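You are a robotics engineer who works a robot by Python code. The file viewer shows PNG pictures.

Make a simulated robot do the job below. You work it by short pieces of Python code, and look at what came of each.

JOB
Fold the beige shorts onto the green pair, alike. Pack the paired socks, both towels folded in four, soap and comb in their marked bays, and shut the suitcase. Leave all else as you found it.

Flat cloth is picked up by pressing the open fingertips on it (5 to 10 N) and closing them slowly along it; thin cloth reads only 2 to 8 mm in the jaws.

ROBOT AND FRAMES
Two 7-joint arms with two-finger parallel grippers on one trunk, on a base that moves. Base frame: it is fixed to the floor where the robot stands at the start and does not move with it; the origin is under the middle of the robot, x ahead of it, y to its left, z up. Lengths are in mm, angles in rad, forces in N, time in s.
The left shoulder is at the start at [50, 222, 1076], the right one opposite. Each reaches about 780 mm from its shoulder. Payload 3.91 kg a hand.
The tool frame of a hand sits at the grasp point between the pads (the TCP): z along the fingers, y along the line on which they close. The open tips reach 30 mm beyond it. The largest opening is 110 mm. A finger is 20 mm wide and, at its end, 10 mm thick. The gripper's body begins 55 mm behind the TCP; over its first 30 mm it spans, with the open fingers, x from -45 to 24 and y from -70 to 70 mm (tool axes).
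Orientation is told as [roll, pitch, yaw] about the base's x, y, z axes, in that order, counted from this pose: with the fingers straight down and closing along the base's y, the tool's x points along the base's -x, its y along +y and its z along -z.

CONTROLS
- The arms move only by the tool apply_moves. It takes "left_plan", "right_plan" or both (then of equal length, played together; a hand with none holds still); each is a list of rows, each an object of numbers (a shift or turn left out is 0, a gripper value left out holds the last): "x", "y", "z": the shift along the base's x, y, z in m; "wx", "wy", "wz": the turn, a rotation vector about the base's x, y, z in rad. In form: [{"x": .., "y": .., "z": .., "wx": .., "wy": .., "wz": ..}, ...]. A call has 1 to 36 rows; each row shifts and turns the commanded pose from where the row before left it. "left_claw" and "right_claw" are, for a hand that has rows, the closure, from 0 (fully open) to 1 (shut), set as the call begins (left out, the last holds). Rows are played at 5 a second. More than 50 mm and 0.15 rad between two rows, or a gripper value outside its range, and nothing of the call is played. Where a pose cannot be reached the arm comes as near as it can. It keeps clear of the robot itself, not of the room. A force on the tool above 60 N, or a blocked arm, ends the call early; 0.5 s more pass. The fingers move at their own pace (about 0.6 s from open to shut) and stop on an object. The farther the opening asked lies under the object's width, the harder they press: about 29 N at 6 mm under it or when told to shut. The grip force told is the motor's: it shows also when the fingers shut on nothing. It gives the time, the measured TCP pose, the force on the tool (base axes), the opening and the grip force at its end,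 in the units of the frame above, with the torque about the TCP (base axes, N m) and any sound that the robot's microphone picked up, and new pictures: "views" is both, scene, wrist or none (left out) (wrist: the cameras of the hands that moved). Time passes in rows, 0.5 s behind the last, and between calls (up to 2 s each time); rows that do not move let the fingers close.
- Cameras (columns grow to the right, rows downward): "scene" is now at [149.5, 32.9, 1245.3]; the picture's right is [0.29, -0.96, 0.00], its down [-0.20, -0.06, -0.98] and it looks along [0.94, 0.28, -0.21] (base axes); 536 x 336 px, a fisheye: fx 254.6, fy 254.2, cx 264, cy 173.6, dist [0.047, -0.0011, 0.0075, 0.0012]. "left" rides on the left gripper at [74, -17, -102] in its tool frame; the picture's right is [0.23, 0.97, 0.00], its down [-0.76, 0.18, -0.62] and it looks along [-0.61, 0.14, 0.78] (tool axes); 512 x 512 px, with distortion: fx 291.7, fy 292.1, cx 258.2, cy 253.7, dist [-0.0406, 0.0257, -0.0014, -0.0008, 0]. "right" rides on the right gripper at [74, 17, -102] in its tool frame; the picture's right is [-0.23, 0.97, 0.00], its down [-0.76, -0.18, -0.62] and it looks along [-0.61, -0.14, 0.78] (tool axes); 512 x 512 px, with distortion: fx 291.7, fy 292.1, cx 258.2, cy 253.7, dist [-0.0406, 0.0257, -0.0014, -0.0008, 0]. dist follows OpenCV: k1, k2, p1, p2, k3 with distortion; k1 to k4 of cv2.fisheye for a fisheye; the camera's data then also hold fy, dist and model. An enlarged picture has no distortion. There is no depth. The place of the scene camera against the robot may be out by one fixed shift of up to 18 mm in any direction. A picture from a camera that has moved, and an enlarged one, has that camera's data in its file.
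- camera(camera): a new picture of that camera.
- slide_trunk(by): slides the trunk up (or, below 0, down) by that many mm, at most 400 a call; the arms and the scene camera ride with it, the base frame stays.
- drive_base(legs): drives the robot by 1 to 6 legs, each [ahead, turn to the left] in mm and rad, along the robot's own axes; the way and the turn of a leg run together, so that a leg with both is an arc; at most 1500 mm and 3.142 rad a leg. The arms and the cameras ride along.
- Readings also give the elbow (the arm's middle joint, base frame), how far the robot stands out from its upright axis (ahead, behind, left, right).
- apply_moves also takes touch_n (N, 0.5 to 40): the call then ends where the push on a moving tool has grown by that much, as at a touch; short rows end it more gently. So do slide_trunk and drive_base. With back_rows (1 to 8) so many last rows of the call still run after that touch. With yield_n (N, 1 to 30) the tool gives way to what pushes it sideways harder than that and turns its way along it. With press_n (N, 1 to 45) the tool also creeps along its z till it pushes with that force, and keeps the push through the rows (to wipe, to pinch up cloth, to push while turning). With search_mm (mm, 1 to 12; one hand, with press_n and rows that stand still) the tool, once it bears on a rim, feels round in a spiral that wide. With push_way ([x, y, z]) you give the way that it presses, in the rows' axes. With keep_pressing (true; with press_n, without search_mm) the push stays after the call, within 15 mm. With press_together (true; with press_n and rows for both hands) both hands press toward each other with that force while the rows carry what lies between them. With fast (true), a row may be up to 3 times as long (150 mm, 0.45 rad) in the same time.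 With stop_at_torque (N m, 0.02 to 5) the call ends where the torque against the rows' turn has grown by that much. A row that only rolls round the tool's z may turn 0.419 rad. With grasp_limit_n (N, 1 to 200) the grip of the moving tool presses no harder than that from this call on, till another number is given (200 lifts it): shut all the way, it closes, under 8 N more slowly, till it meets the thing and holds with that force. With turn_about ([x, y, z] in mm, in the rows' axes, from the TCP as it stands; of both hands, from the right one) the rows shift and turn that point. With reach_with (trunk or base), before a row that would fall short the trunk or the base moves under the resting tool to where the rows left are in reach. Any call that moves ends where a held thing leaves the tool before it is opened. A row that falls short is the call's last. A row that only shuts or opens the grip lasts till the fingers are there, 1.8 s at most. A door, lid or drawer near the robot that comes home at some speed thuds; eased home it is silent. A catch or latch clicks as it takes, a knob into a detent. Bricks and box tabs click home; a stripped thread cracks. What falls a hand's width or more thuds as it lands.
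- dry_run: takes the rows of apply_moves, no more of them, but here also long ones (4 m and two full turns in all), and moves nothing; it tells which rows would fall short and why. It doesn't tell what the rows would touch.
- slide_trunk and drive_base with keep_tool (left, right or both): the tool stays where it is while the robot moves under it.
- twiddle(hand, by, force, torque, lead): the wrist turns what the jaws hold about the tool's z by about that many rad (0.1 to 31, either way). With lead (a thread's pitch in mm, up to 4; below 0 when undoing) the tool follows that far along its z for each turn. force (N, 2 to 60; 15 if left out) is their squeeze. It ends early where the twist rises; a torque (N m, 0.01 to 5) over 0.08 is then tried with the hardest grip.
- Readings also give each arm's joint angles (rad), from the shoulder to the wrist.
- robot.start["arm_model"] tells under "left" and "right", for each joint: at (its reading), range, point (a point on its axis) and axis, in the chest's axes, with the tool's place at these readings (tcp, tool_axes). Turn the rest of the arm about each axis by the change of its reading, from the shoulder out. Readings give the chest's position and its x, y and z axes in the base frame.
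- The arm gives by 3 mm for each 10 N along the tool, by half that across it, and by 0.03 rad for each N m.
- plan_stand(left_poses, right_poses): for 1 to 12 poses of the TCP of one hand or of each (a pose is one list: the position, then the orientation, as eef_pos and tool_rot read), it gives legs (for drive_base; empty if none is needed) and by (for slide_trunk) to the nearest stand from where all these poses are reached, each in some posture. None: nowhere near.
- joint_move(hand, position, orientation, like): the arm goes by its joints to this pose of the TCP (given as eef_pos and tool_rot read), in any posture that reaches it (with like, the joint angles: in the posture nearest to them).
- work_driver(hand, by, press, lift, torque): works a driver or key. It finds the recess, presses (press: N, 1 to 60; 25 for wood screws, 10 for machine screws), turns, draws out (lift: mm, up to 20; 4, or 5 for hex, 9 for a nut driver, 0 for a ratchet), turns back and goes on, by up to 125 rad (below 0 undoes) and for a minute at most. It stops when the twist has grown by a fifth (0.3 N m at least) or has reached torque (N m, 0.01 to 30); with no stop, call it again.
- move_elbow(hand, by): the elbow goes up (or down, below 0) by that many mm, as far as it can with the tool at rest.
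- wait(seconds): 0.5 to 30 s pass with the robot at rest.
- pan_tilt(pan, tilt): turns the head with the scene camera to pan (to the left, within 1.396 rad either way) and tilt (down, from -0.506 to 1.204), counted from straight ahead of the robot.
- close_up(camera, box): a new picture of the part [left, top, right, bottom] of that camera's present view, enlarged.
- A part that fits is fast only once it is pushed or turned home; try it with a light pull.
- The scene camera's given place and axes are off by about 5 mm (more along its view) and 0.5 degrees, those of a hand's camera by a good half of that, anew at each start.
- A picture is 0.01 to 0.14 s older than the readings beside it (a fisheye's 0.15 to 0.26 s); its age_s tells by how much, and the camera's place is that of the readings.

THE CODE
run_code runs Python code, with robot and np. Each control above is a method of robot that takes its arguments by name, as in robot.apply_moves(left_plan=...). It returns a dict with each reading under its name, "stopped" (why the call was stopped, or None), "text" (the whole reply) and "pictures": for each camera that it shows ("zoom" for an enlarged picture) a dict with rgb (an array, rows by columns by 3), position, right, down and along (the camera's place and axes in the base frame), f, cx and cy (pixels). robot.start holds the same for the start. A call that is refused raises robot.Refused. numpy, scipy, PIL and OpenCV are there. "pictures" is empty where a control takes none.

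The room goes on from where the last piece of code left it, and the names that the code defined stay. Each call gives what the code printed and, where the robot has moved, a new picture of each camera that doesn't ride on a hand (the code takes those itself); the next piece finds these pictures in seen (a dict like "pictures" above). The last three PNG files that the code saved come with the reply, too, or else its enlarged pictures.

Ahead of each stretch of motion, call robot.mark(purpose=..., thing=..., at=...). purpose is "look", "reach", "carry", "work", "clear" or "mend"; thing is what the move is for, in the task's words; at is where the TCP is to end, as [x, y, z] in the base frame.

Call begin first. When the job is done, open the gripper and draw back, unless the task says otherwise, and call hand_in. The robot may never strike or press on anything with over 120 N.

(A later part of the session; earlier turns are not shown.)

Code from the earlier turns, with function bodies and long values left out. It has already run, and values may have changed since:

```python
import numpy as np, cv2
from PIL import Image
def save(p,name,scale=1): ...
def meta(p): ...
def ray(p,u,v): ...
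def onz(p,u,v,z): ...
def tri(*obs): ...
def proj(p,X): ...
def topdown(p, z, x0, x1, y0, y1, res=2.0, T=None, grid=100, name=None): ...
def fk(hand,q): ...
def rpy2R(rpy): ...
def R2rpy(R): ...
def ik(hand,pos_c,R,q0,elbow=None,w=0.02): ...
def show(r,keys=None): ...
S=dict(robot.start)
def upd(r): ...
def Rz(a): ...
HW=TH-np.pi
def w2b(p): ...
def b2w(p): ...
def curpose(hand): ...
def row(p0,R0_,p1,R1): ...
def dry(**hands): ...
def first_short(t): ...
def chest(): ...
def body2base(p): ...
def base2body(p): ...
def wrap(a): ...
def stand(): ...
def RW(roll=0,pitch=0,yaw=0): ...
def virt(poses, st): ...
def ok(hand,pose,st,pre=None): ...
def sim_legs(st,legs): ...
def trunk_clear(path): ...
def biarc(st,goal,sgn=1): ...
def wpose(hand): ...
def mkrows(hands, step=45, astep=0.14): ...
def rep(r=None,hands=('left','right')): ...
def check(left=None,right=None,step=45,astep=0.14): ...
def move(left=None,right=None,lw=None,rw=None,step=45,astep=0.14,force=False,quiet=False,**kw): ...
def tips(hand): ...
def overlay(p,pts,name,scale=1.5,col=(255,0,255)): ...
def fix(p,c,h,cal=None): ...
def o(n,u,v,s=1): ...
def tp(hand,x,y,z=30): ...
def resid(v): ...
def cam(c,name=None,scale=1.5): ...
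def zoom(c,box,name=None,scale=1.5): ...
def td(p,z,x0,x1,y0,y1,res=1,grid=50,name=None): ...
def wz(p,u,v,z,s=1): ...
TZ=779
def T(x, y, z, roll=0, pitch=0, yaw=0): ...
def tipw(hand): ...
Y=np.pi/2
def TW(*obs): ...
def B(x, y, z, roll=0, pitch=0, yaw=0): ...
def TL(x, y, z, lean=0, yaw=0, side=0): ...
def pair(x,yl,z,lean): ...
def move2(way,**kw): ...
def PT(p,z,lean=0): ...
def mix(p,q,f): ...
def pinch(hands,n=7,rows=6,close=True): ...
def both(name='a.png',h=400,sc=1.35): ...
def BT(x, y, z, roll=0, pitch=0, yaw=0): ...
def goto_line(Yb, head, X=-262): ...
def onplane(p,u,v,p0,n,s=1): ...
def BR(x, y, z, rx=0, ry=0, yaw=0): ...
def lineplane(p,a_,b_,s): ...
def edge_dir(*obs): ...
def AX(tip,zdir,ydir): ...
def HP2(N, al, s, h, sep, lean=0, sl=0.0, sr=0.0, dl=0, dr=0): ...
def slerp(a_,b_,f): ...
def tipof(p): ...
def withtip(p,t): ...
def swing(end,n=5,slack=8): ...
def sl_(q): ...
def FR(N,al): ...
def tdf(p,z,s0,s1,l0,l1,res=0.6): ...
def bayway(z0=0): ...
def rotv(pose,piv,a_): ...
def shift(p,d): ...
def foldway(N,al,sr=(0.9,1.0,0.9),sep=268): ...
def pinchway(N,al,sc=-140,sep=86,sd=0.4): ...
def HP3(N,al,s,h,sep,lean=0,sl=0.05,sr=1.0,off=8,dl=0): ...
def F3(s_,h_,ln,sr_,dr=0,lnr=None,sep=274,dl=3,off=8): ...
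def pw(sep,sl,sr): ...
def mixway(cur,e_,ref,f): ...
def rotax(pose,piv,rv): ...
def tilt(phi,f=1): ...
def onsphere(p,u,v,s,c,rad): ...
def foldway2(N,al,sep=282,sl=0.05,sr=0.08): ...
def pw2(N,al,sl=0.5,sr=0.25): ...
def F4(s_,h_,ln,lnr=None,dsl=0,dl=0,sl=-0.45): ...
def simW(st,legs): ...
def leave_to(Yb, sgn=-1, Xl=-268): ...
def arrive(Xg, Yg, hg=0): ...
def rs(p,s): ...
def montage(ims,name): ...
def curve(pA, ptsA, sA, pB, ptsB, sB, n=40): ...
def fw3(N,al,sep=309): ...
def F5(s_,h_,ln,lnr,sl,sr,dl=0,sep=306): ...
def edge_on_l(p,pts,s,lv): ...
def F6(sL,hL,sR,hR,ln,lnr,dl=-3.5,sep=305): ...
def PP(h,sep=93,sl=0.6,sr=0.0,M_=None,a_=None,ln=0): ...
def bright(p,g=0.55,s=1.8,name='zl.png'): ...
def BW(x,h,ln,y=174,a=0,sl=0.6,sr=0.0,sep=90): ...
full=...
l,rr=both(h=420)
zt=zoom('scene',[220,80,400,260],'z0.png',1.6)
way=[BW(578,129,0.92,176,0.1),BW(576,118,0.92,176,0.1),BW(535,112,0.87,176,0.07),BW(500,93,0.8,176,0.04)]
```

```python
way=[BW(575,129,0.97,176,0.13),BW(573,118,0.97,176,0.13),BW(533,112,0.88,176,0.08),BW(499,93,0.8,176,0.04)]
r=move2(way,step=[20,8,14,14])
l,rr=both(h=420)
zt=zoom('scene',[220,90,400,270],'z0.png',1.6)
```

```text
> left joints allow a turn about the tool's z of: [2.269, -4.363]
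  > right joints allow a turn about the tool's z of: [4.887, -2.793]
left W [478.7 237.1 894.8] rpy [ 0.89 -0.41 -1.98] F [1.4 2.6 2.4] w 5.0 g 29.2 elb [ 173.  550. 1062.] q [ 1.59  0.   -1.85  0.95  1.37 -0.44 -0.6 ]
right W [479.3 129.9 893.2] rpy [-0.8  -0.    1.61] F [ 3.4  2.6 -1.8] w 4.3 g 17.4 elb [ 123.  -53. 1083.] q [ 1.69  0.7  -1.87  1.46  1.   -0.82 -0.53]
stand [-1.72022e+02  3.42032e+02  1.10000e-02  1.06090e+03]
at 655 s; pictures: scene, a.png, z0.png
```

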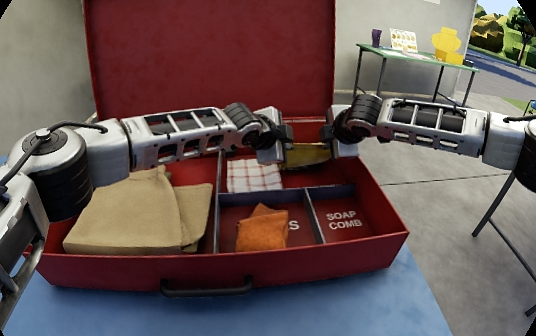

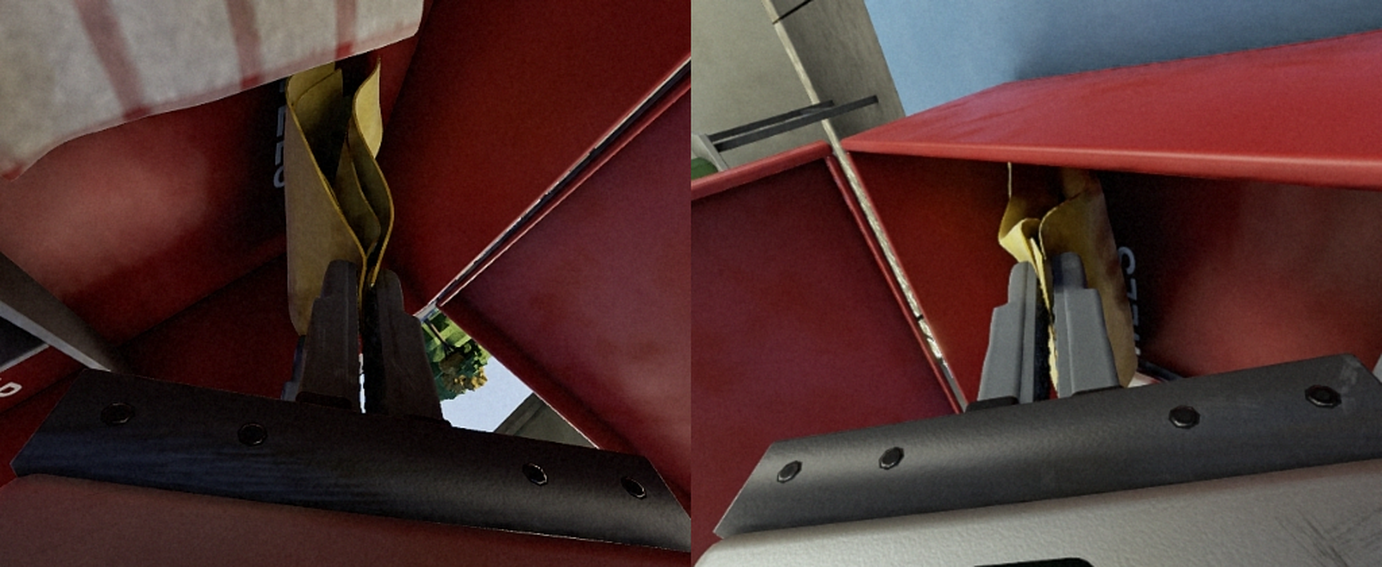

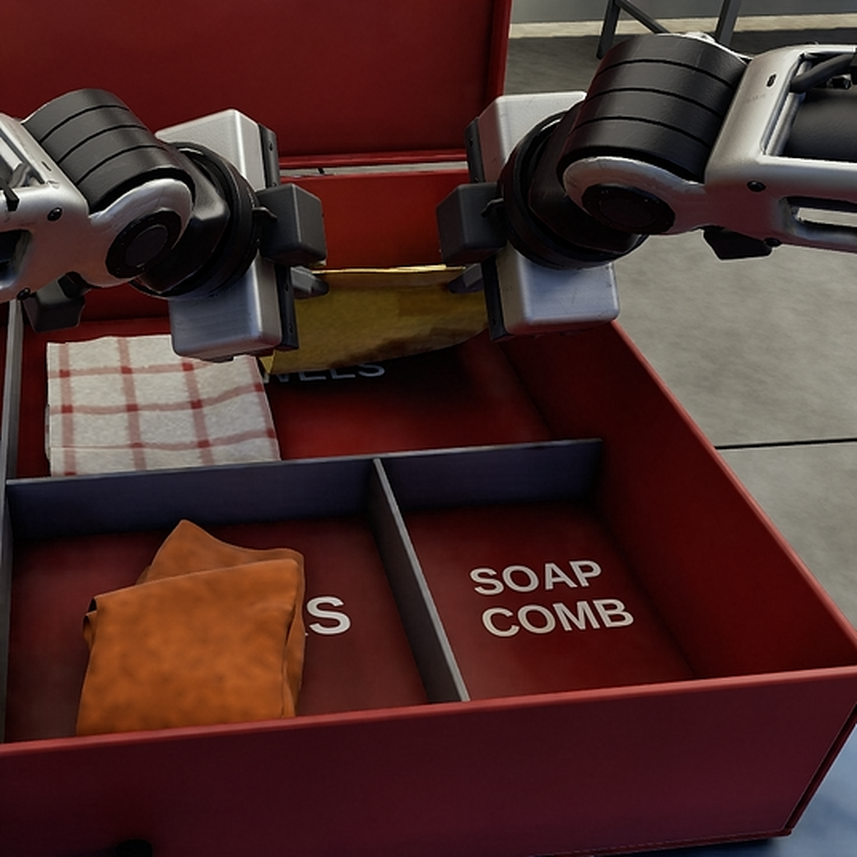

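```python
r=move2([BW(478,62,0.63,176,0.01),BW(468,34,0.44,176,0)],step=13)
l0,r0=both('b.png',h=420)
L0,R0_=wpose('left'),wpose('right'); zL=Rz(-HW)@L0[1][:,2]; zR=Rz(-HW)@R0_[1][:,2]
r=move([shift(L0,np.array([0,0,4.]))],[shift(R0_,np.array([0,0,4.]))],lw=24,rw=24,step=1.4,quiet=True)
robot.mark(purpose='clear',thing='yellow towel in the TOWELS bay',at=w2b([350,400,1000]).tolist())
E=(TL(385,345,185,0.35,-Y,-0.35),TL(385,130,185,0.35,Y,0.05))
r=move([shift(L0,-58*zL+[-8,0,4]),E[0]],[shift(R0_,-58*zR+[-8,0,4]),E[1]],step=[14,35])
l,rr=both(h=420)
zt=zoom('scene',[200,90,380,270],'z0.png',1.6)
```

```text
> left joints allow a turn about the tool's z of: [1.92, -4.189]
  > right joints allow a turn about the tool's z of: [3.84, -2.094]
left W [457.6 238.1 840.3] rpy [ 0.52 -0.54 -1.86] F [2.1 4.8 1. ] w 5.0 g 29.5 elb [ 168.  526. 1021.] q [ 1.44 -0.08 -1.62  0.68  1.78 -0.74 -1.09]
right W [456.1 131.1 839.9] rpy [-0.44  0.    1.57] F [ 0.9  0.  -0.4] w 4.3 g 17.4 elb [ 140.  -26. 1070.] q [ 1.63  0.59 -1.84  1.26  1.38 -1.02 -0.79]
stand [-1.72100e+02  3.42149e+02  1.10000e-02  1.06090e+03]
  > left joints allow a turn about the tool's z of: [2.443, -3.84]
  > right joints allow a turn about the tool's z of: [3.665, -2.094]
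left W [374.5 355.  990.8] rpy [ 0.35 -0.36 -1.57] F [1.6 4.7 0.2] w 23.9 g 0.0 elb [ 143.  654. 1156.] q [ 1.93  0.36 -1.77  1.43  1.77 -1.08 -0.45]
right W [373.8 128.9 992.6] rpy [-0.35 -0.05  1.57] F [ 1.2  1.1 -3. ] w 24.2 g 0.0 elb [  95.  -71. 1142.] q [ 1.96  0.77 -1.76  1.57  1.63 -1.38 -0.76]
stand [-1.71904e+02  3.42110e+02  1.10000e-02  1.06000e+03]
at 660 s; pictures: scene, b.png, a.png, z0.png
```

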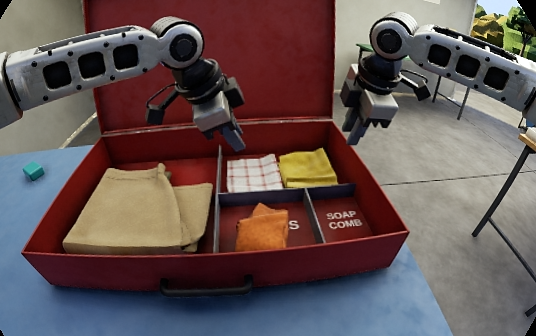

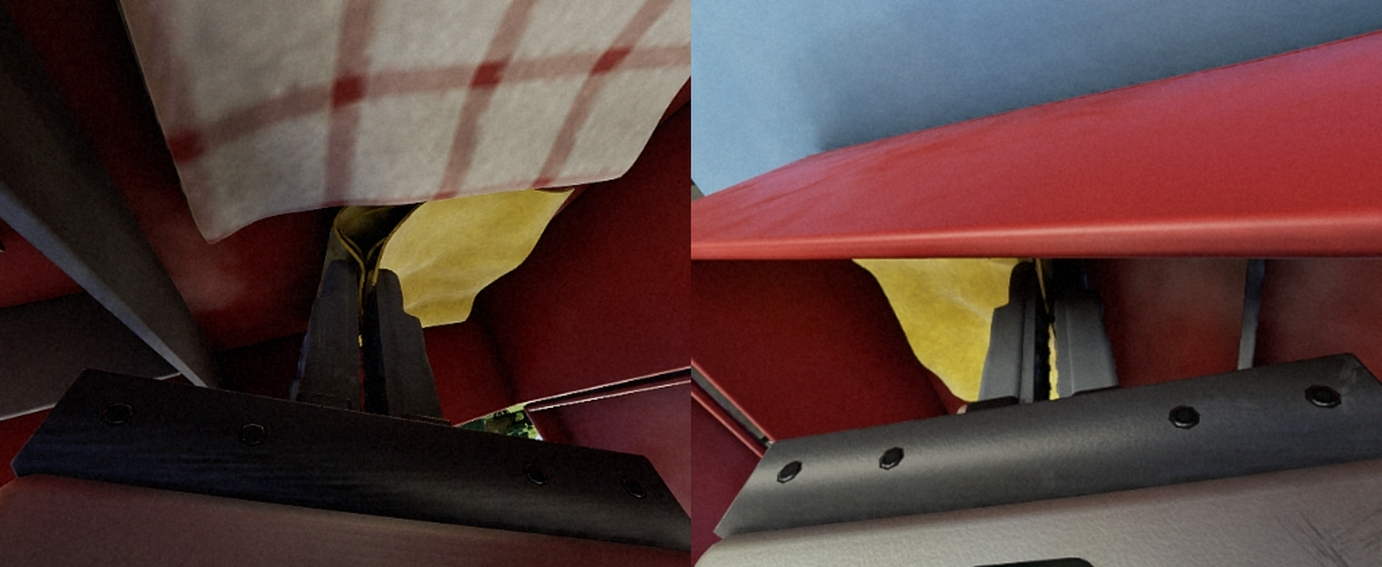

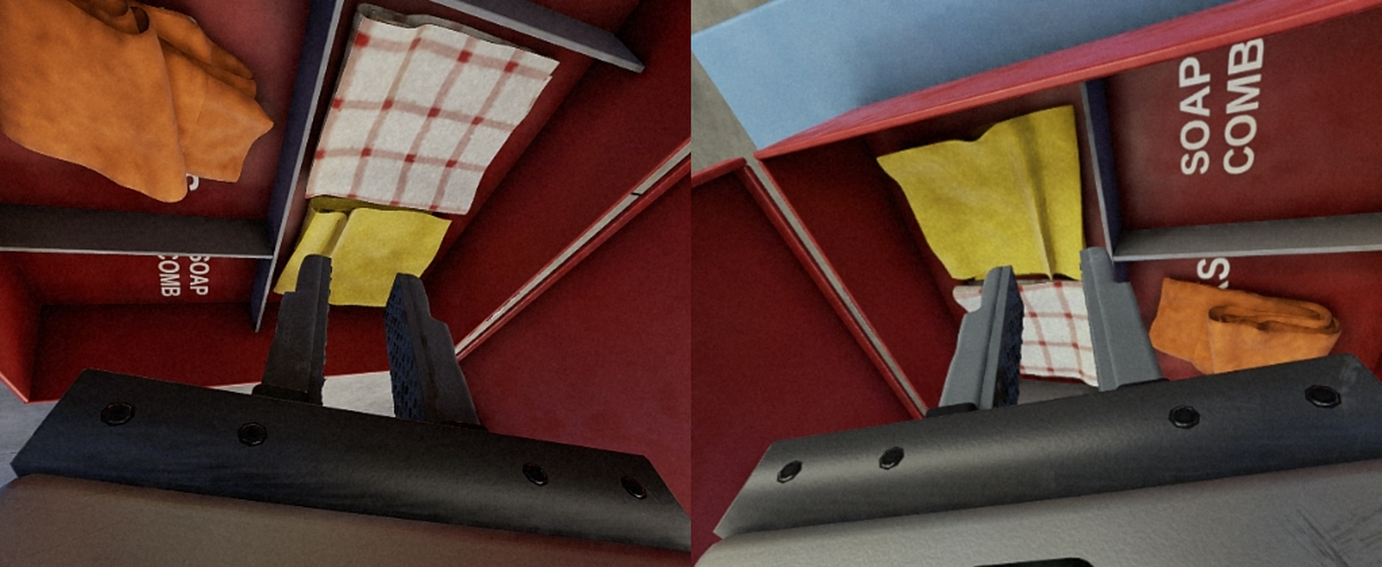

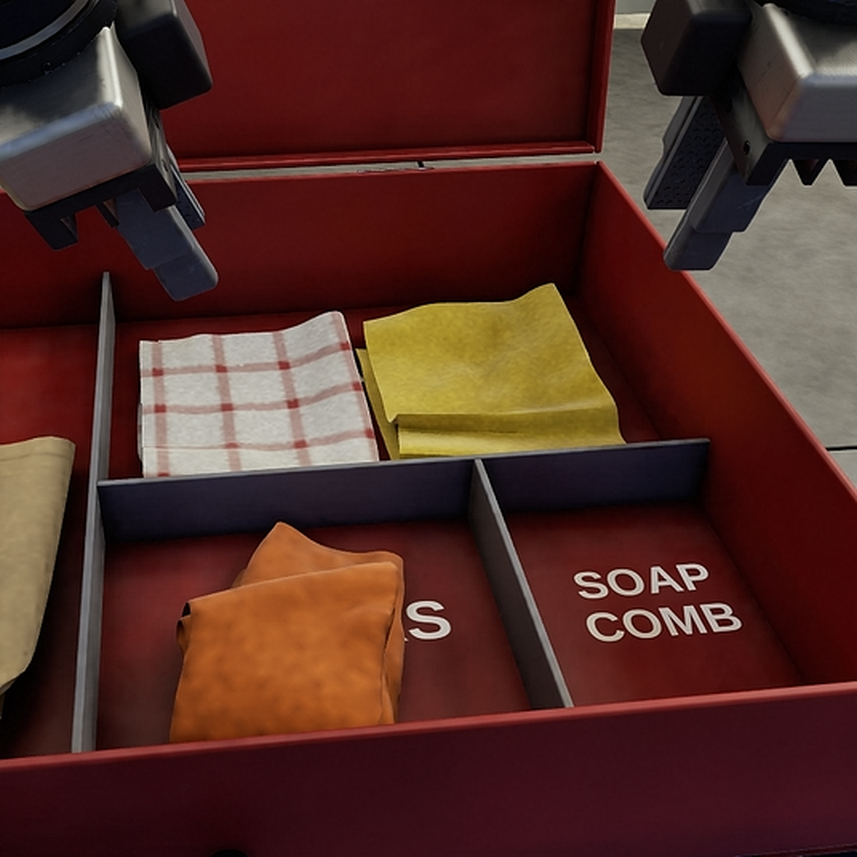

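```python
zk=zoom('scene',[268,135,348,215],'z.png',1.6); zl=zoom('left',[195,125,345,245]); bright(zl,0.7,1.7,'zl.png')
Image.fromarray(np.hstack([td(x,797,380,620,70,400,0.6) for x in (l,rr,zt)])).save('t0.png')
print('far-right',TW((zt,553,284,1.6),(rr,877-691,157,1.35)),'far-left top',TW((zt,364,321,1.6),(l,451,221,1.35)))
print('near-right',TW((rr,1073-691,105,1.35),(l,274,292,1.35)),'pleat',TW((zt,397,417,1.6),(l,349,210,1.35)))
```

```text
far-right (array([570.3, 110.2, 825.2]), [0.2, 0.2]) far-left top (array([572.8, 233.4, 799.3]), [2.9, 2.9])
near-right (array([418.5, 109. , 793.1]), [1.1, 1.1]) pleat (array([464. , 232. , 800.7]), [6.1, 6.1])
at 660 s; pictures: z.png, zl.png, t0.png
```

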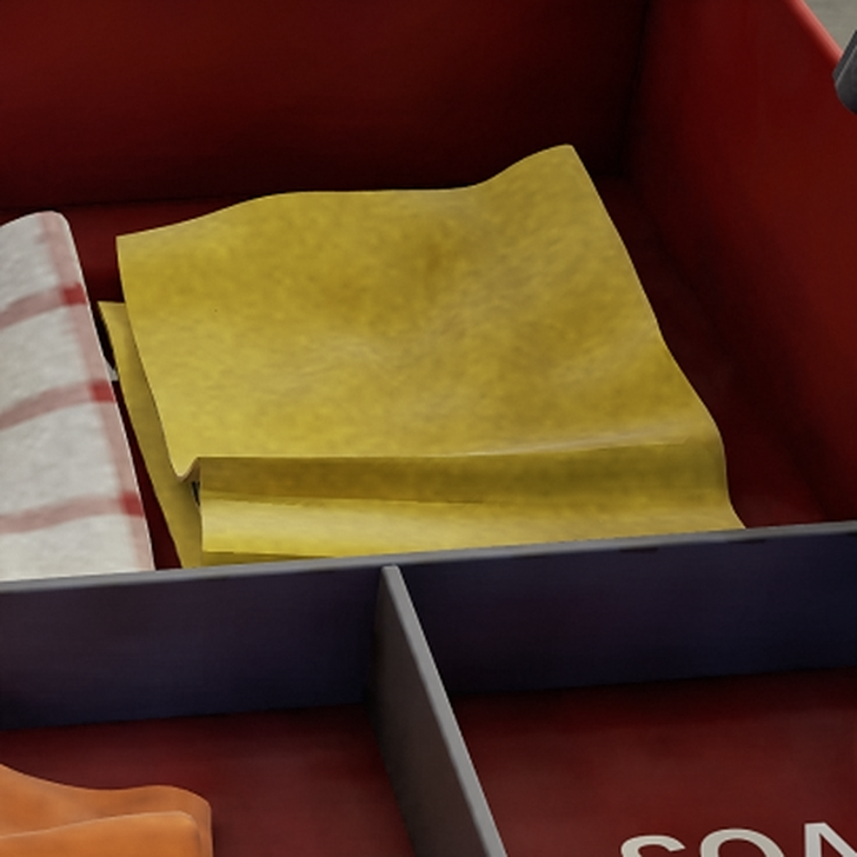

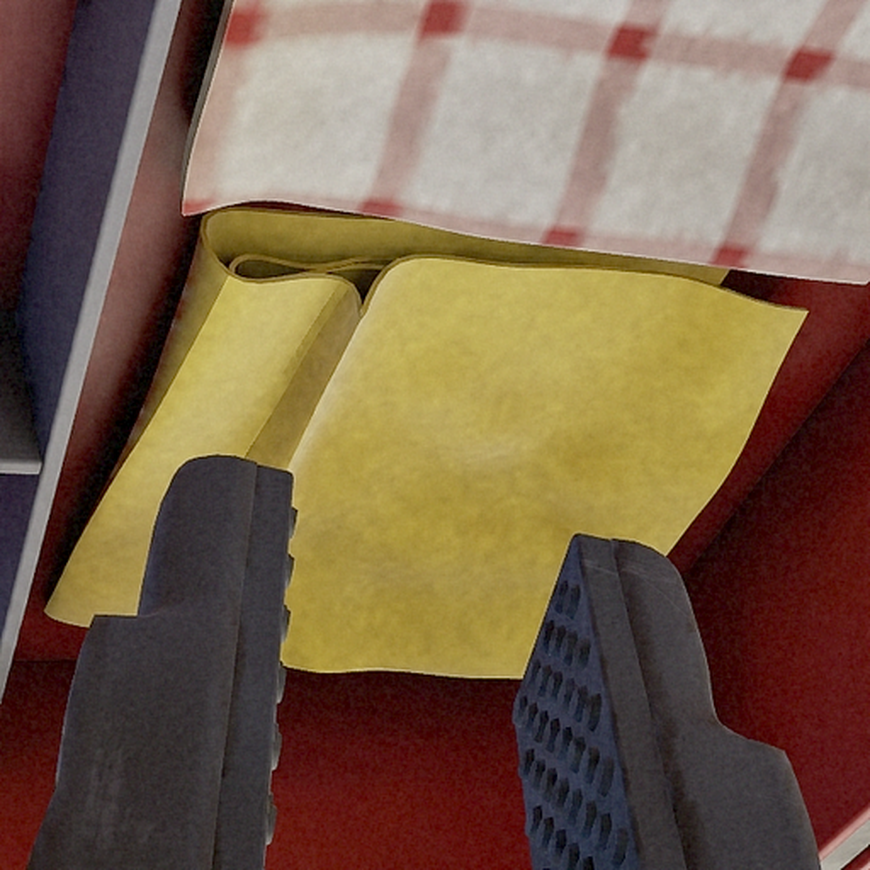

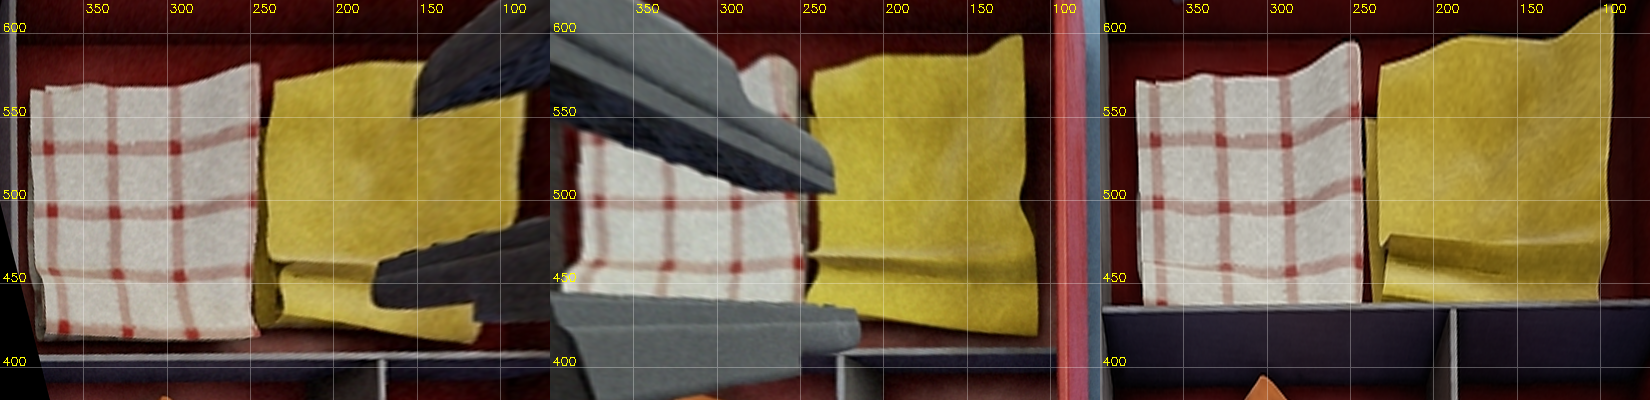

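```python
p=cam('scene','s.png',2)
print(stand(),chest())
```

```text
[-1.71904e+02  3.42110e+02  1.10000e-02  1.06000e+03] (array([1456. ,  613.2, 1060. ]), np.float64(-2.9311349149815755))
at 660 s; pictures: s.png
```

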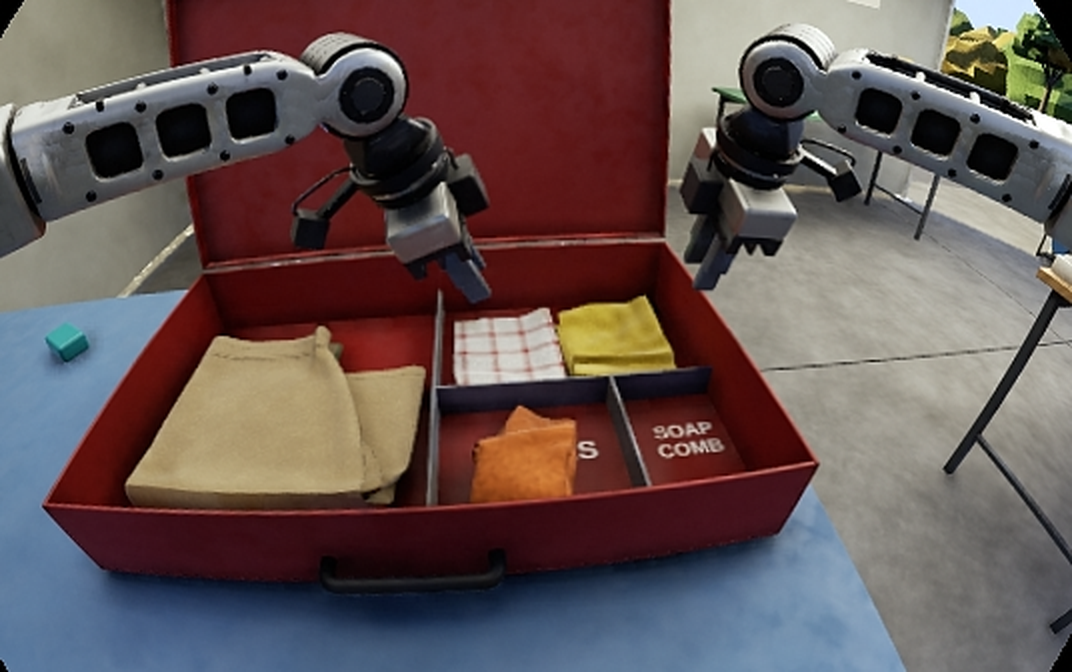

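```python
ps=zoom('scene',[8,146,60,198],'z.png',1.5)
print(ps['rgb'].shape, b2w(ps['position']), b2w([0,0,0]), HW)
pics={k:v for k,v in globals().items() if isinstance(v,dict) and 'rgb' in v and 'position' in v}
print(len(pics))
import inspect
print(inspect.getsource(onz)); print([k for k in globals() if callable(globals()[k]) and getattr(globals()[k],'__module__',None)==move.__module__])
```

```text
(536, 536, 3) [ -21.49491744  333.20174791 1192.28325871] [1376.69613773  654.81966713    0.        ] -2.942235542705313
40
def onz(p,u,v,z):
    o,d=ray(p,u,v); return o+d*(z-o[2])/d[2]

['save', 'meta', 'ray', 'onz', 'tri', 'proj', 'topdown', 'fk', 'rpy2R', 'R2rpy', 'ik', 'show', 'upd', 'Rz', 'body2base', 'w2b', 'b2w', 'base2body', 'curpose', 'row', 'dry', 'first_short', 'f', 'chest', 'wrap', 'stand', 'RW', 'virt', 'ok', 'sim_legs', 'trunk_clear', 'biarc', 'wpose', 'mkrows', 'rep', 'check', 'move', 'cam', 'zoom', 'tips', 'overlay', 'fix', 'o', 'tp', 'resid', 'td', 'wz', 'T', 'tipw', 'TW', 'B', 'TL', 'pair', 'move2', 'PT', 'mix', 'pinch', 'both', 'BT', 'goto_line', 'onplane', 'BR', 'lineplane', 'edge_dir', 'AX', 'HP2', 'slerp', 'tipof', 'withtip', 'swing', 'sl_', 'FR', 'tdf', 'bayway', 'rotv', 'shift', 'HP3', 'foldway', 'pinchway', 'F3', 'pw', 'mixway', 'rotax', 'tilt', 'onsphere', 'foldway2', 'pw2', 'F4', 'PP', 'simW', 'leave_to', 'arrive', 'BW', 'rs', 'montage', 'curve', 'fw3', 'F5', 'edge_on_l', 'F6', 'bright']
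at 660 s; pictures: z.png
```

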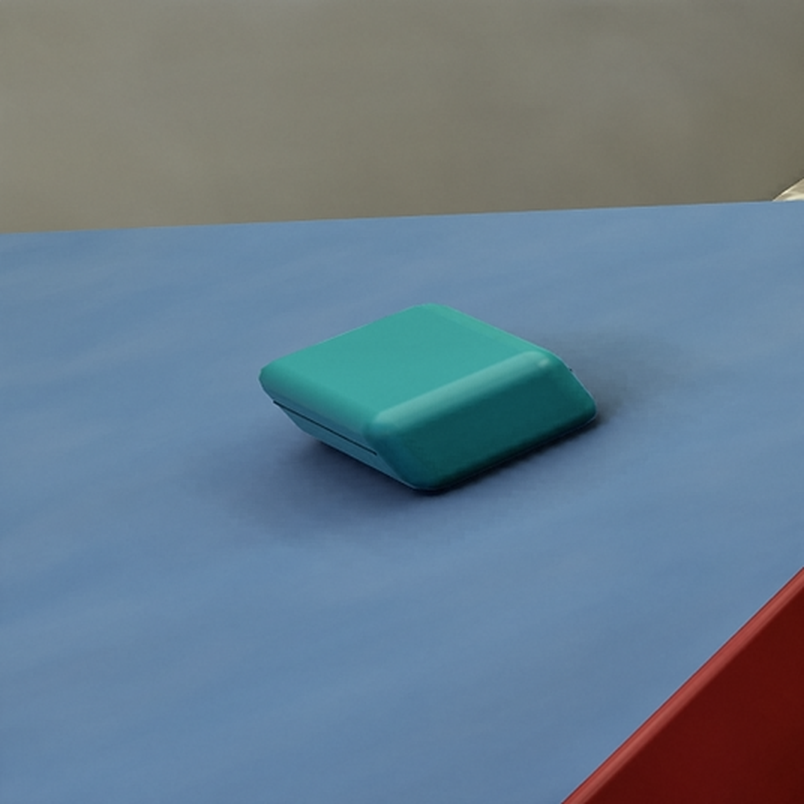

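```python
for uv in [(425,496),(603,419)]: print('bottom',wz(ps,*uv,TZ,1.5))
for h in (28,32,36):
    c=np.array([wz(ps,*uv,TZ+h,1.5) for uv in [(252,371),(430,299),(556,351),(371,421)]])
    e1=c[2]-c[3]; e2=c[0]-c[3]
    print(h,c[:,:2].tolist(),c.mean(0),np.linalg.norm(e1),np.linalg.norm(e2),np.arctan2(e1[1],e1[0]),np.arctan2(e2[1],e2[0]))
for k,v in pics.items():
    print(k,np.round(b2w(v['position'])),v['rgb'].shape,round(v['f']),end=' | ')
```

```text
bottom [ 554.9 1060.1  779. ]
bottom [ 598.7 1032.1  779. ]
28 [[600.9, 1136.5], [647.3, 1112.6], [604.1, 1035.3], [563.3, 1065.8]] [ 603.9  1087.55  807.  ] 50.94006281896407 80.07652589866775 -0.641930635015709 1.0820143470946335
32 [[594.4, 1128.1], [640.3, 1104.5], [597.6, 1028.0], [557.2, 1058.2]] [ 597.375 1079.7    811.   ] 50.44006344167304 79.18238440461347 -0.6419150673000409 1.0817304645350148
36 [[587.9, 1119.8], [633.4, 1096.4], [591.1, 1020.7], [551.1, 1050.6]] [ 590.875 1071.875  815.   ] 49.94006407685108 78.37652709836027 -0.6418991878567724 1.0820398405523701
p [ -21.  333. 1192.] (336, 536, 3) 255 | z [ -27.  781. 1222.] (536, 536, 3) 665 | a [ -31. -510. 1374.] (536, 536, 3) 1355 | b [-248.  392. 1347.] (336, 536, 3) 255 | s [ -98. 1401. 1368.] (336, 536, 3) 255 | za [-143. 1169. 1210.] (536, 536, 3) 1439 | zb [-143. 1169. 1210.] (536, 536, 3) 1130 | l [ 319.  456. 1046.] (512, 512, 3) 292 | rr [ 327.   52. 1079.] (512, 512, 3) 292 | a0 [ -31. -510. 1374.] (536, 536, 3) 536 | z1 [-105.  777. 1223.] (536, 536, 3) 805 | z2 [-105.  777. 1223.] (536, 536, 3) 440 | z3 [-105.  777. 1223.] (536, 536, 3) 566 | zg [ -28.  781. 1223.] (536, 536, 3) 708 | l0 [420. 358. 868.] (512, 512, 3) 292 | r0 [401.  59. 925.] (512, 512, 3) 292 | zs [ -27. 1403. 1368.] (536, 536, 3) 944 | zy [ -30. 1403. 1268.] (536, 536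, 3) 990 | zc [-152. 1524. 1223.] (536, 536, 3) 1061 | zc2 [-134. 1494. 1219.] (536, 536, 3) 1552 | zy2 [-134. 1494. 1219.] (536, 536, 3) 1776 | rc [ 446. 1428. 1080.] (512, 512, 3) 292 | zr [  96. 1297.  912.] (512, 512, 3) 1652 | bz [1250.  741. 1230.] (536, 536, 3) 672 | zc1 [-152. 1524. 1223.] (536, 536, 3) 1061 | zr2 [ 222. 1343. 1394.] (512, 512, 3) 985 | zt0 [-134. 1494. 1358.] (536, 536, 3) 665 | zt [ -21.  333. 1192.] (536, 536, 3) 684 | zl [ 319.  456. 1046.] (512, 512, 3) 988 | zt2 [ -98. 1401. 1368.] (536, 536, 3) 1051 | zl0 [ 241. 1361. 1387.] (512, 512, 3) 1127 | zk [ -21.  333. 1192.] (536, 536, 3) 1637 | zr0 [ 228. 1276.  935.] (512, 512, 3) 704 | sc [ -27. 1403. 1368.] (336, 536, 3) 255 | zs2 [ -27. 1403. 1368.] (536, 536, 3) 1350 | zl2 [ 214. 1581. 1098.] (512, 512, 3) 1729 | ly [ 189. 1547. 1215.] (512, 512, 3) 912 | ry [ 436. 1174. 1156.] (512, 512, 3) 1222 | zy1 [-152. 1524. 1223.] (536, 536, 3) 1506 | ps [ -21.  333. 1192.] (536, 536, 3) 1204 |
at 660 s; pictures: none, as the robot has not moved
```

```python
from PIL import Image
ims=[]
for k in ['ps','sc','zt0','s','bz']:
    try:
        im=td(pics[k] if k in pics else globals()[k],TZ+32,510,690,990,1170,res=0.5,grid=50)
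        ims.append(np.array(im))
    except Exception as e: print(k,e)
print([i.shape for i in ims])
Image.fromarray(np.hstack(ims[:4])).save('m.png')
```

```text
[(360, 360, 3), (360, 360, 3), (360, 360, 3), (360, 360, 3), (360, 360, 3)]
at 660 s; pictures: m.png
```

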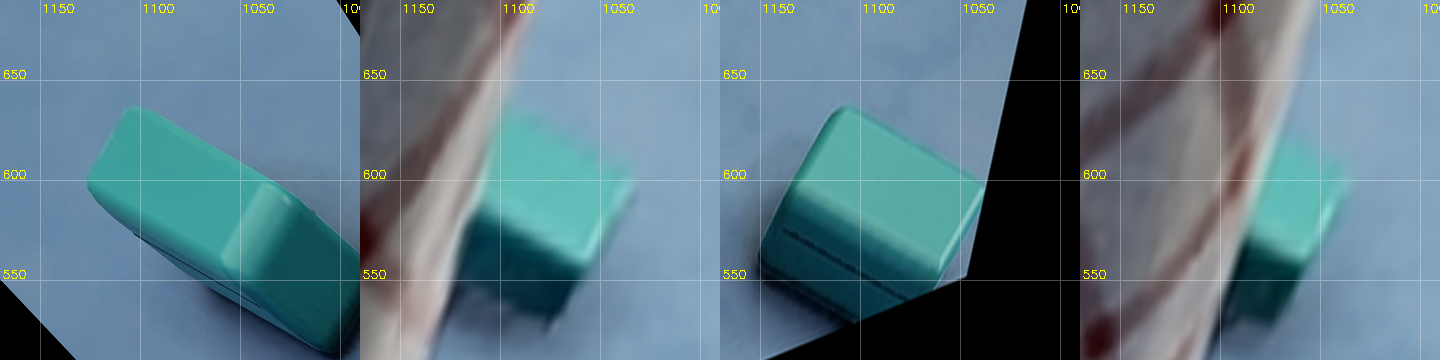

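```python
pb=zoom('scene',[290,160,420,290],'z.png',1.6)
p0=robot.start['pictures']
print(p0.keys())
ims=[]
for k in ['bz']:
    print(proj(pics[k],w2b([[707,290,TZ]])))
s0=p0['scene']; print(proj(s0,w2b([[707,290,TZ]])))
for k,v in globals().copy().items():
    if isinstance(v,dict) and 'rgb' in v and 'position' in v:
        w=b2w(v['position'])
        if w[0]>700: print(k,w,v['f'])
Image.fromarray(s0['rgb']).resize((1072,672),Image.LANCZOS).save('s0.png')
import os; print(os.listdir('.'))
```

```text
dict_keys(['scene', 'right', 'left'])
[[-1530.92922988  1201.15494897]]
[[153.25354099 294.02707195]]
s0 [1223.64162994  652.17814406 1245.3       ] 254.6
bz [1249.61403991  741.13975186 1230.051548  ] 672.2
['s5.png', 'now.json', '.link', 's0.png', 'r.png', 'm2.png', 's7.png', 's6.png', 't0.png', '.new', 'a.png', 's4.png', '.mark', 's.png', 'zl2.png', 'z0.png', 's8.png', '.shown', 's2.png', 'z1.png', 's1.png', 'm1.png', 'l0.png', 'l.png', 'z.png', 't2.png', 'printed.txt', 'zl0.png', 'zr.png', 'left.png', 'pics', 'z2.png', 'r0.png', 'zl.png', 'zr0.png', 't1.png', 'm.png', 'b.png', 'right.png']
at 660 s; pictures: z.png, s0.png
```

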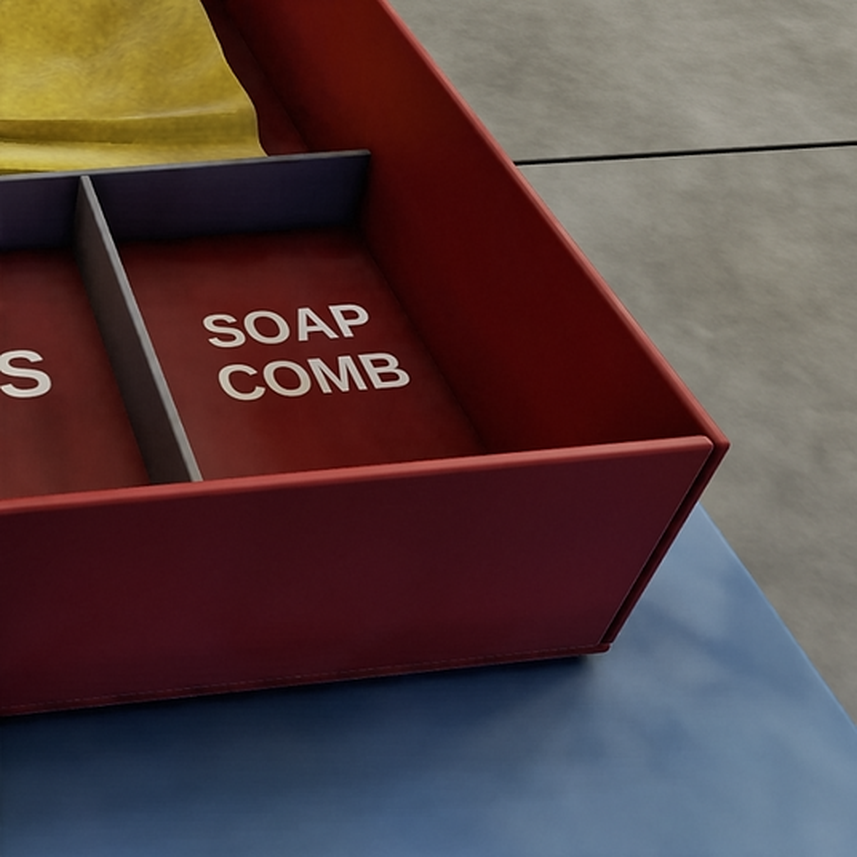

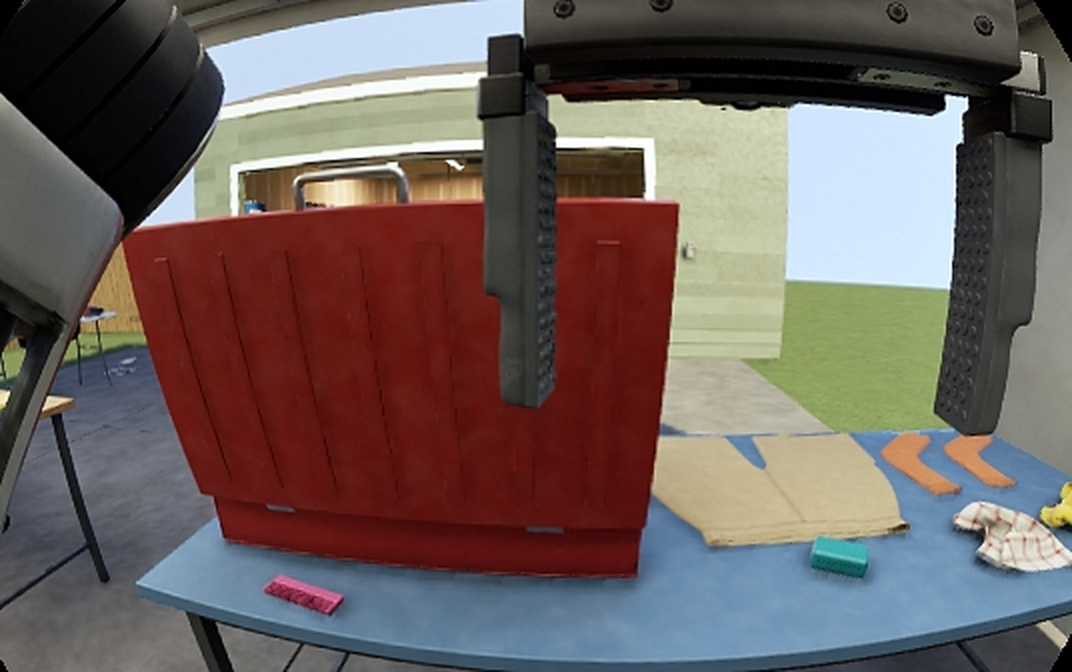

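```python
im=td(s0,TZ+5,620,800,190,390,res=0.4,grid=50); Image.fromarray(im).save('m.png')
print('divider tops',[wz(pb,*uv,831,1.6).tolist() for uv in [(368,151),(88,178),(202,481),(80,178)]])
print('floor',[wz(pb,*uv,788,1.6).tolist() for uv in [(360,229),(118,241),(486,452)]])
print('wall top',[wz(pb,*uv,889.5,1.6).tolist() for uv in [(729,444),(712,436),(400,463),(0,503),(390,0),(380,0),(560,222),(550,222)]])
print('foot',[wz(pb,*uv,TZ,1.6).tolist() for uv in [(609,652),(0,716),(702,505),(857,755)]])
print(os.listdir('pics')[:10],len(os.listdir('pics')))
```

```text
divider tops [[399.7, 77.3, 831.0], [393.6, 199.4, 831.0], [241.4, 197.4, 831.0], [393.9, 202.7, 831.0]]
floor [[397.4, 71.9, 788.0], [400.0, 180.2, 788.0], [275.4, 72.9, 788.0]]
wall top [[197.0, 69.6, 889.5], [200.1, 72.6, 889.5], [199.5, 163.5, 889.5], [197.1, 275.1, 889.5], [426.2, 70.7, 889.5], [426.6, 74.8, 889.5], [289.2, 69.9, 889.5], [289.5, 73.2, 889.5]]
foot [[200.0, 64.4, 779.0], [197.6, 268.2, 779.0], [251.6, -0.1, 779.0], [160.0, 6.5, 779.0]]
['669_zoom.json', '222_right.json', '1172_right.json', '001_scene.png', '308_scene.json', '272_zoom.png', '693_zoom.png', '1086_zoom.json', '321_scene.png', '462_right.json'] 1202
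at 660 s; pictures: m.png
```

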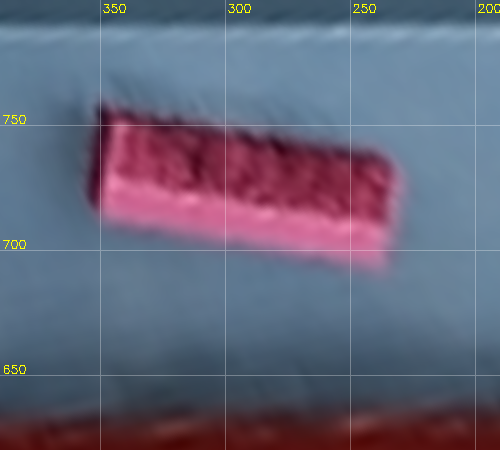

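```python
print({k:S[k] for k in S if 'joint' in k or 'elbow' in k or 'stand' in k})
am=robot.start['arm_model']['left']; print(am if len(str(am))<2500 else str(am)[:2500])
def LP(x,y,h,lean,az,cam=1):
    # fingertips at (x,y,h); fingers lean toward azimuth az; closing axis level; cam=+1: camera on the far (upper) side
    u=np.array([np.cos(az),np.sin(az),0]); z=np.sin(lean)*u+np.array([0,0,-np.cos(lean)])
    x_=cam*(np.cos(lean)*u+np.array([0,0,np.sin(lean)])); y_=np.cross(z,x_)
    Rw=np.stack([x_,y_,z],1); return (np.array([x,y,TZ+h],float)-30*z,Rz(HW)@Rw)
```

```text
{'left_joint angles': [1.927, 0.358, -1.766, 1.429, 1.773, -1.079, -0.449], 'left_elbow': [1209.0, 245.0, 1156.0], 'right_joint angles': [1.958, 0.771, -1.763, 1.569, 1.63, -1.375, -0.757], 'right_elbow': [1113.0, 965.0, 1142.0], 'stands out': [580.0, 290.0, 380.0, 480.0], "left joints allow a turn about the tool's z of": [2.443, -3.84], "right joints allow a turn about the tool's z of": [3.665, -2.094]}
{'at': [2.49914, -0.12479, 1.48353, 1.20096, 0.70825, 2.01114, 1.81305], 'range': [[-1.15192, 2.96706], [-0.40143, 2.56563], [-2.56563, 2.56563], [0.03491, 2.51327], [-2.86234, 2.86234], [-2.00713, 2.00713], [-3.00197, 3.00197]], 'point': [[50.0, 157.8, 0.0], [50.0, 222.2, 0.0], [103.1, 211.1, 70.9], [227.0, 205.0, 239.4], [258.3, 276.3, 292.6], [301.2, 448.0, 376.5], [301.2, 448.1, 321.5]], 'axis': [[0.0, -1.0, 0.0], [-0.8006, 0.0, 0.5992], [-0.5945, 0.1244, -0.7944], [-0.804, -0.0865, 0.5882], [-0.2191, -0.8766, -0.4284], [-0.9702, 0.2422, 0.0005], [0.0, -0.0024, 1.0]], 'slides': [False, False, False, False, False, False, False], 'tcp': [301.2, 448.4, 186.5], 'tool_axes': [[-1.0, 0.0024, 0.0], [0.0024, 1.0, 0.0024], [0.0, 0.0024, -1.0]]}
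at 660 s; pictures: none, as the robot has not moved
```

```python
AZ=1.05-Y
def short(t): return 'OK' if 'every row is in reach' in t else t[:150].replace('\n',' ')
for st in [(-255,1350,-0.8,1060),(-262,1300,-1.1,1060),(-268,1250,-1.3,1060),(-268,1300,-Y,1060),(-268,1200,-Y,1060)]:
    for lean in (0.45,0.6):
        for c_ in (1,-1):
            ps_=[LP(450,1150,200,lean,AZ,c_),LP(560,1106,110,lean,AZ,c_),LP(600,1083,10,lean,AZ,c_)]
            print(st,lean,c_,short(dry(left=virt(ps_,st))))
```

```text
(-255, 1350, -0.8, 1060) 0.45 1 left hand would fall short: row 2, 3 (row 2: joint 7 at its end (1 is at the shoulder); short by 49.0 mm and 0.0 rad; no clear posture reaches the las
(-255, 1350, -0.8, 1060) 0.45 -1 left hand would fall short: row 2, 3 (row 2: the arm is stretched; short by 50.0 mm and 0.0 rad; no clear posture reaches the last pose from here; it 
(-255, 1350, -0.8, 1060) 0.6 1 left hand would fall short: row 2, 3 (row 2: joint 7 at its end (1 is at the shoulder); short by 10.0 mm and 0.0 rad; no clear posture reaches the las
(-255, 1350, -0.8, 1060) 0.6 -1 left hand would fall short: row 2, 3 (row 2: the arm is stretched; short by 11.0 mm and 0.0 rad; no clear posture reaches the last pose from here; it 
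(-262, 1300, -1.1, 1060) 0.45 1 left hand would fall short: row 3 (row 3: joint 7 at its end (1 is at the shoulder); short by 57.0 mm and 0.0 rad; no clear posture reaches the last p
(-262, 1300, -1.1, 1060) 0.45 -1 left hand would fall short: row 3 (row 3: the arm is stretched; short by 40.0 mm and 0.0 rad; no clear posture reaches the last pose from here; it doe
(-262, 1300, -1.1, 1060) 0.6 1 OK
(-262, 1300, -1.1, 1060) 0.6 -1 OK
(-268, 1250, -1.3, 1060) 0.45 1 left hand would fall short: row 3 (row 3: joint 7 at its end (1 is at the shoulder); short by 48.0 mm and 0.0 rad; another posture of the arm reaches 
(-268, 1250, -1.3, 1060) 0.45 -1 OK
(-268, 1250, -1.3, 1060) 0.6 1 OK
(-268, 1250, -1.3, 1060) 0.6 -1 OK
(-268, 1300, -1.5707963267948966, 1060) 0.45 1 left hand would fall short: row 3 (row 3: joint 7 at its end (1 is at the shoulder); short by 62.0 mm and 0.0 rad; another posture of the arm reaches 
(-268, 1300, -1.5707963267948966, 1060) 0.45 -1 OK
(-268, 1300, -1.5707963267948966, 1060) 0.6 1 OK
(-268, 1300, -1.5707963267948966, 1060) 0.6 -1 OK
(-268, 1200, -1.5707963267948966, 1060) 0.45 1 left hand would fall short: row 2, 3 (row 2: joint 7 at its end (1 is at the shoulder); short by 49.0 mm and 0.017 rad; another posture of the arm rea
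(-268, 1200, -1.5707963267948966, 1060) 0.45 -1 left hand would fall short: row 1 (row 1: joint 4 at its end (1 is at the shoulder); short by 467.0 mm and 1.361 rad; another posture of the arm reach
(-268, 1200, -1.5707963267948966, 1060) 0.6 1 left hand would fall short: row 2, 3 (row 2: joint 7 at its end (1 is at the shoulder); short by 11.0 mm and 0.017 rad; another posture of the arm rea
(-268, 1200, -1.5707963267948966, 1060) 0.6 -1 left hand would fall short: row 1, 2 (row 1: joint 4 at its end (1 is at the shoulder); short by 526.0 mm and 1.518 rad; another posture of the arm re
at 660 s; pictures: scene
```

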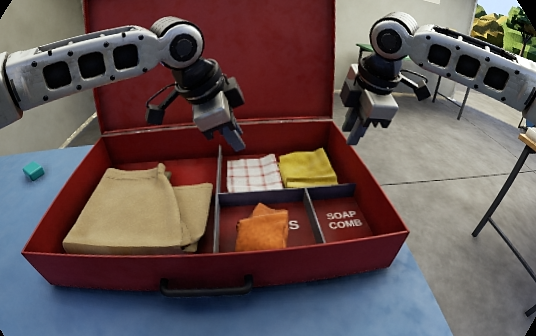

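```python
st=stand()
legs=[[-91.,-0.7],[-31.,float(-Y-(st[2]-0.7))]]
p1,w=simW(st,legs); legs.append([float(-(1280-p1[1])),0.]); print(legs,simW(st,legs))
for lean in (0.5,):
    print(short(dry(left=virt([LP(450,1150,200,lean,AZ,-1),LP(560,1106,110,lean,AZ,-1),LP(600,1083,10,lean,AZ,-1)],(-268,1280,-Y,1060)))))
    print(short(dry(left=virt([LP(300,200,200,lean,-Y,-1),LP(330,110,130,lean,-Y,-1),LP(330,106,18,lean,-Y,-1)],(-268,420,-Y,1060)))))
robot.mark(purpose='reach',thing='soap',at=w2b(LP(597,1085,10,0.5,AZ,-1)[0]).tolist())
upd(robot.pan_tilt(pan=1.1,tilt=0.5))
r=upd(robot.drive_base(legs=legs)); rep(r)
p=cam('scene','s.png',2)
```

```text
[[-91.0, -0.7], [-31.0, -0.8817963267948966], [-881.1030000000001, 0.0]] (array([-268.794, 1280.   ,   -1.571]), -15)
OK
OK
left W [-256.1  720.   990.1] rpy [ 0.35 -0.36  3.11] F [ 5.  -1.1 -0.3] w 23.9 g 0.2 elb [  49.  942. 1155.] q [ 1.92  0.36 -1.76  1.43  1.77 -1.08 -0.45]
right W [-482.9  727.3  992.6] rpy [-0.35 -0.05 -0.03] F [ 1.2 -1.6 -3.3] w 24.2 g 0.1 elb [-673. 1013. 1142.] q [ 1.96  0.77 -1.76  1.57  1.63 -1.38 -0.76]
stand [-253.145 1267.017   -1.59  1060.   ]
at 671 s; pictures: scene, s.png
```

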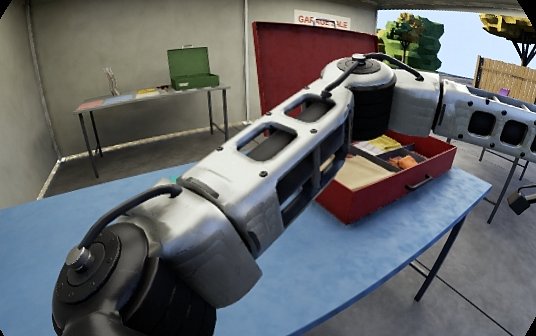

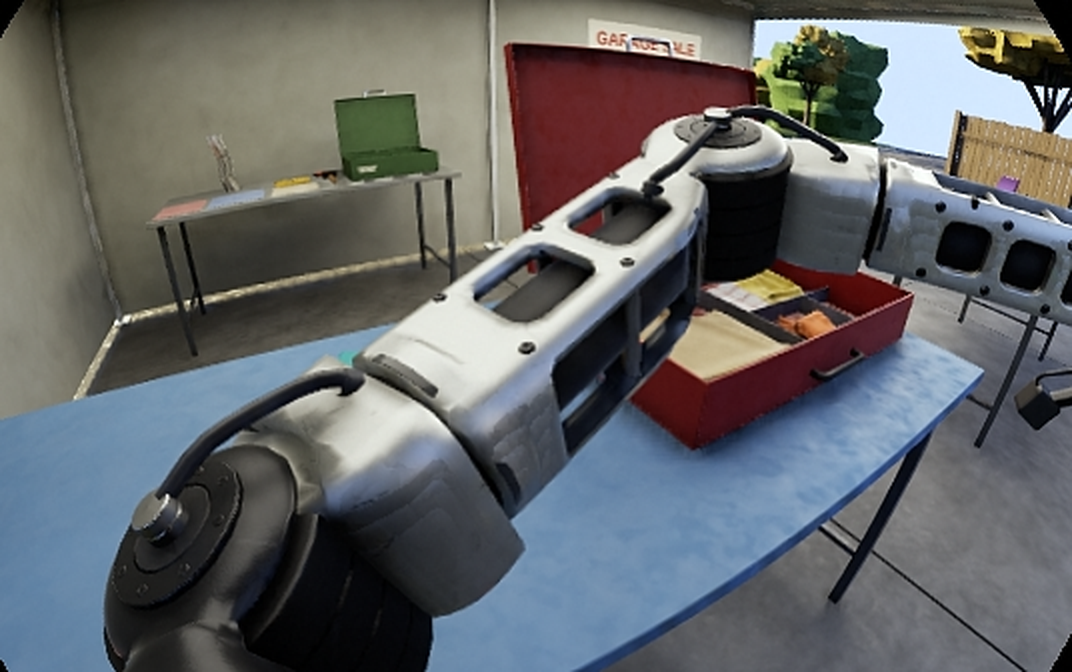

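```python
def path(hand,goal,vias,n=10):
    # smooth fingertip path through via points (W, h above the table), orientation by slerp
    from scipy.interpolate import CubicSpline
    a_=wpose(hand); t0=tipw(hand); g=b2w(w2b(goal[0])+goal[1]@[0,0,30]); g[2]-=TZ
    P=np.array([t0]+[np.array(v,float) for v in vias]+[g]); s_=np.r_[0,np.cumsum(np.linalg.norm(np.diff(P,axis=0),axis=1))]; s_/=s_[-1]
    cs=CubicSpline(s_,P,bc_type='natural') if len(P)>2 else (lambda f:P[0]*(1-f)+P[1]*f)
    out=[]
    for f_ in np.linspace(0,1,n+1)[1:]:
        R_=slerp(a_,goal,f_)[1]; t_=cs(f_)+[0,0,TZ]; out.append((t_-(Rz(-HW)@R_)@[0,0,30],R_))
    return out
def bodytip(x,y,h):
    st=stand(); return [st[0]+x*np.cos(st[2])-y*np.sin(st[2]),st[1]+x*np.sin(st[2])+y*np.cos(st[2]),h]
LEAN=0.5
def back(P,d): return (P[0]-(Rz(-HW)@P[1])[:,2]*d,P[1])
G=LP(597,1085,10,LEAN,AZ,-1); pre=back(G,115)
L_=path('left',pre,[(60,790,220),(380,980,200)],n=24)
st=stand(); bt=bodytip(400,-200,170); Rr=Rz(HW)@Rz(st[2])@Rz(-HW)@TL(0,0,0,0.1,Y,0)[1]
gr=(np.array([bt[0],bt[1],TZ+bt[2]])-(Rz(-HW)@Rr)[:,2]*30,Rr)
R_=path('right',gr,[],n=24)
print(check(L_,R_,48,0.145))
print(short(dry(left=virt(L_[1::2]+[G],stand()))))
```

```text
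every row is in reach
OK
at 671 s; pictures: scene
```

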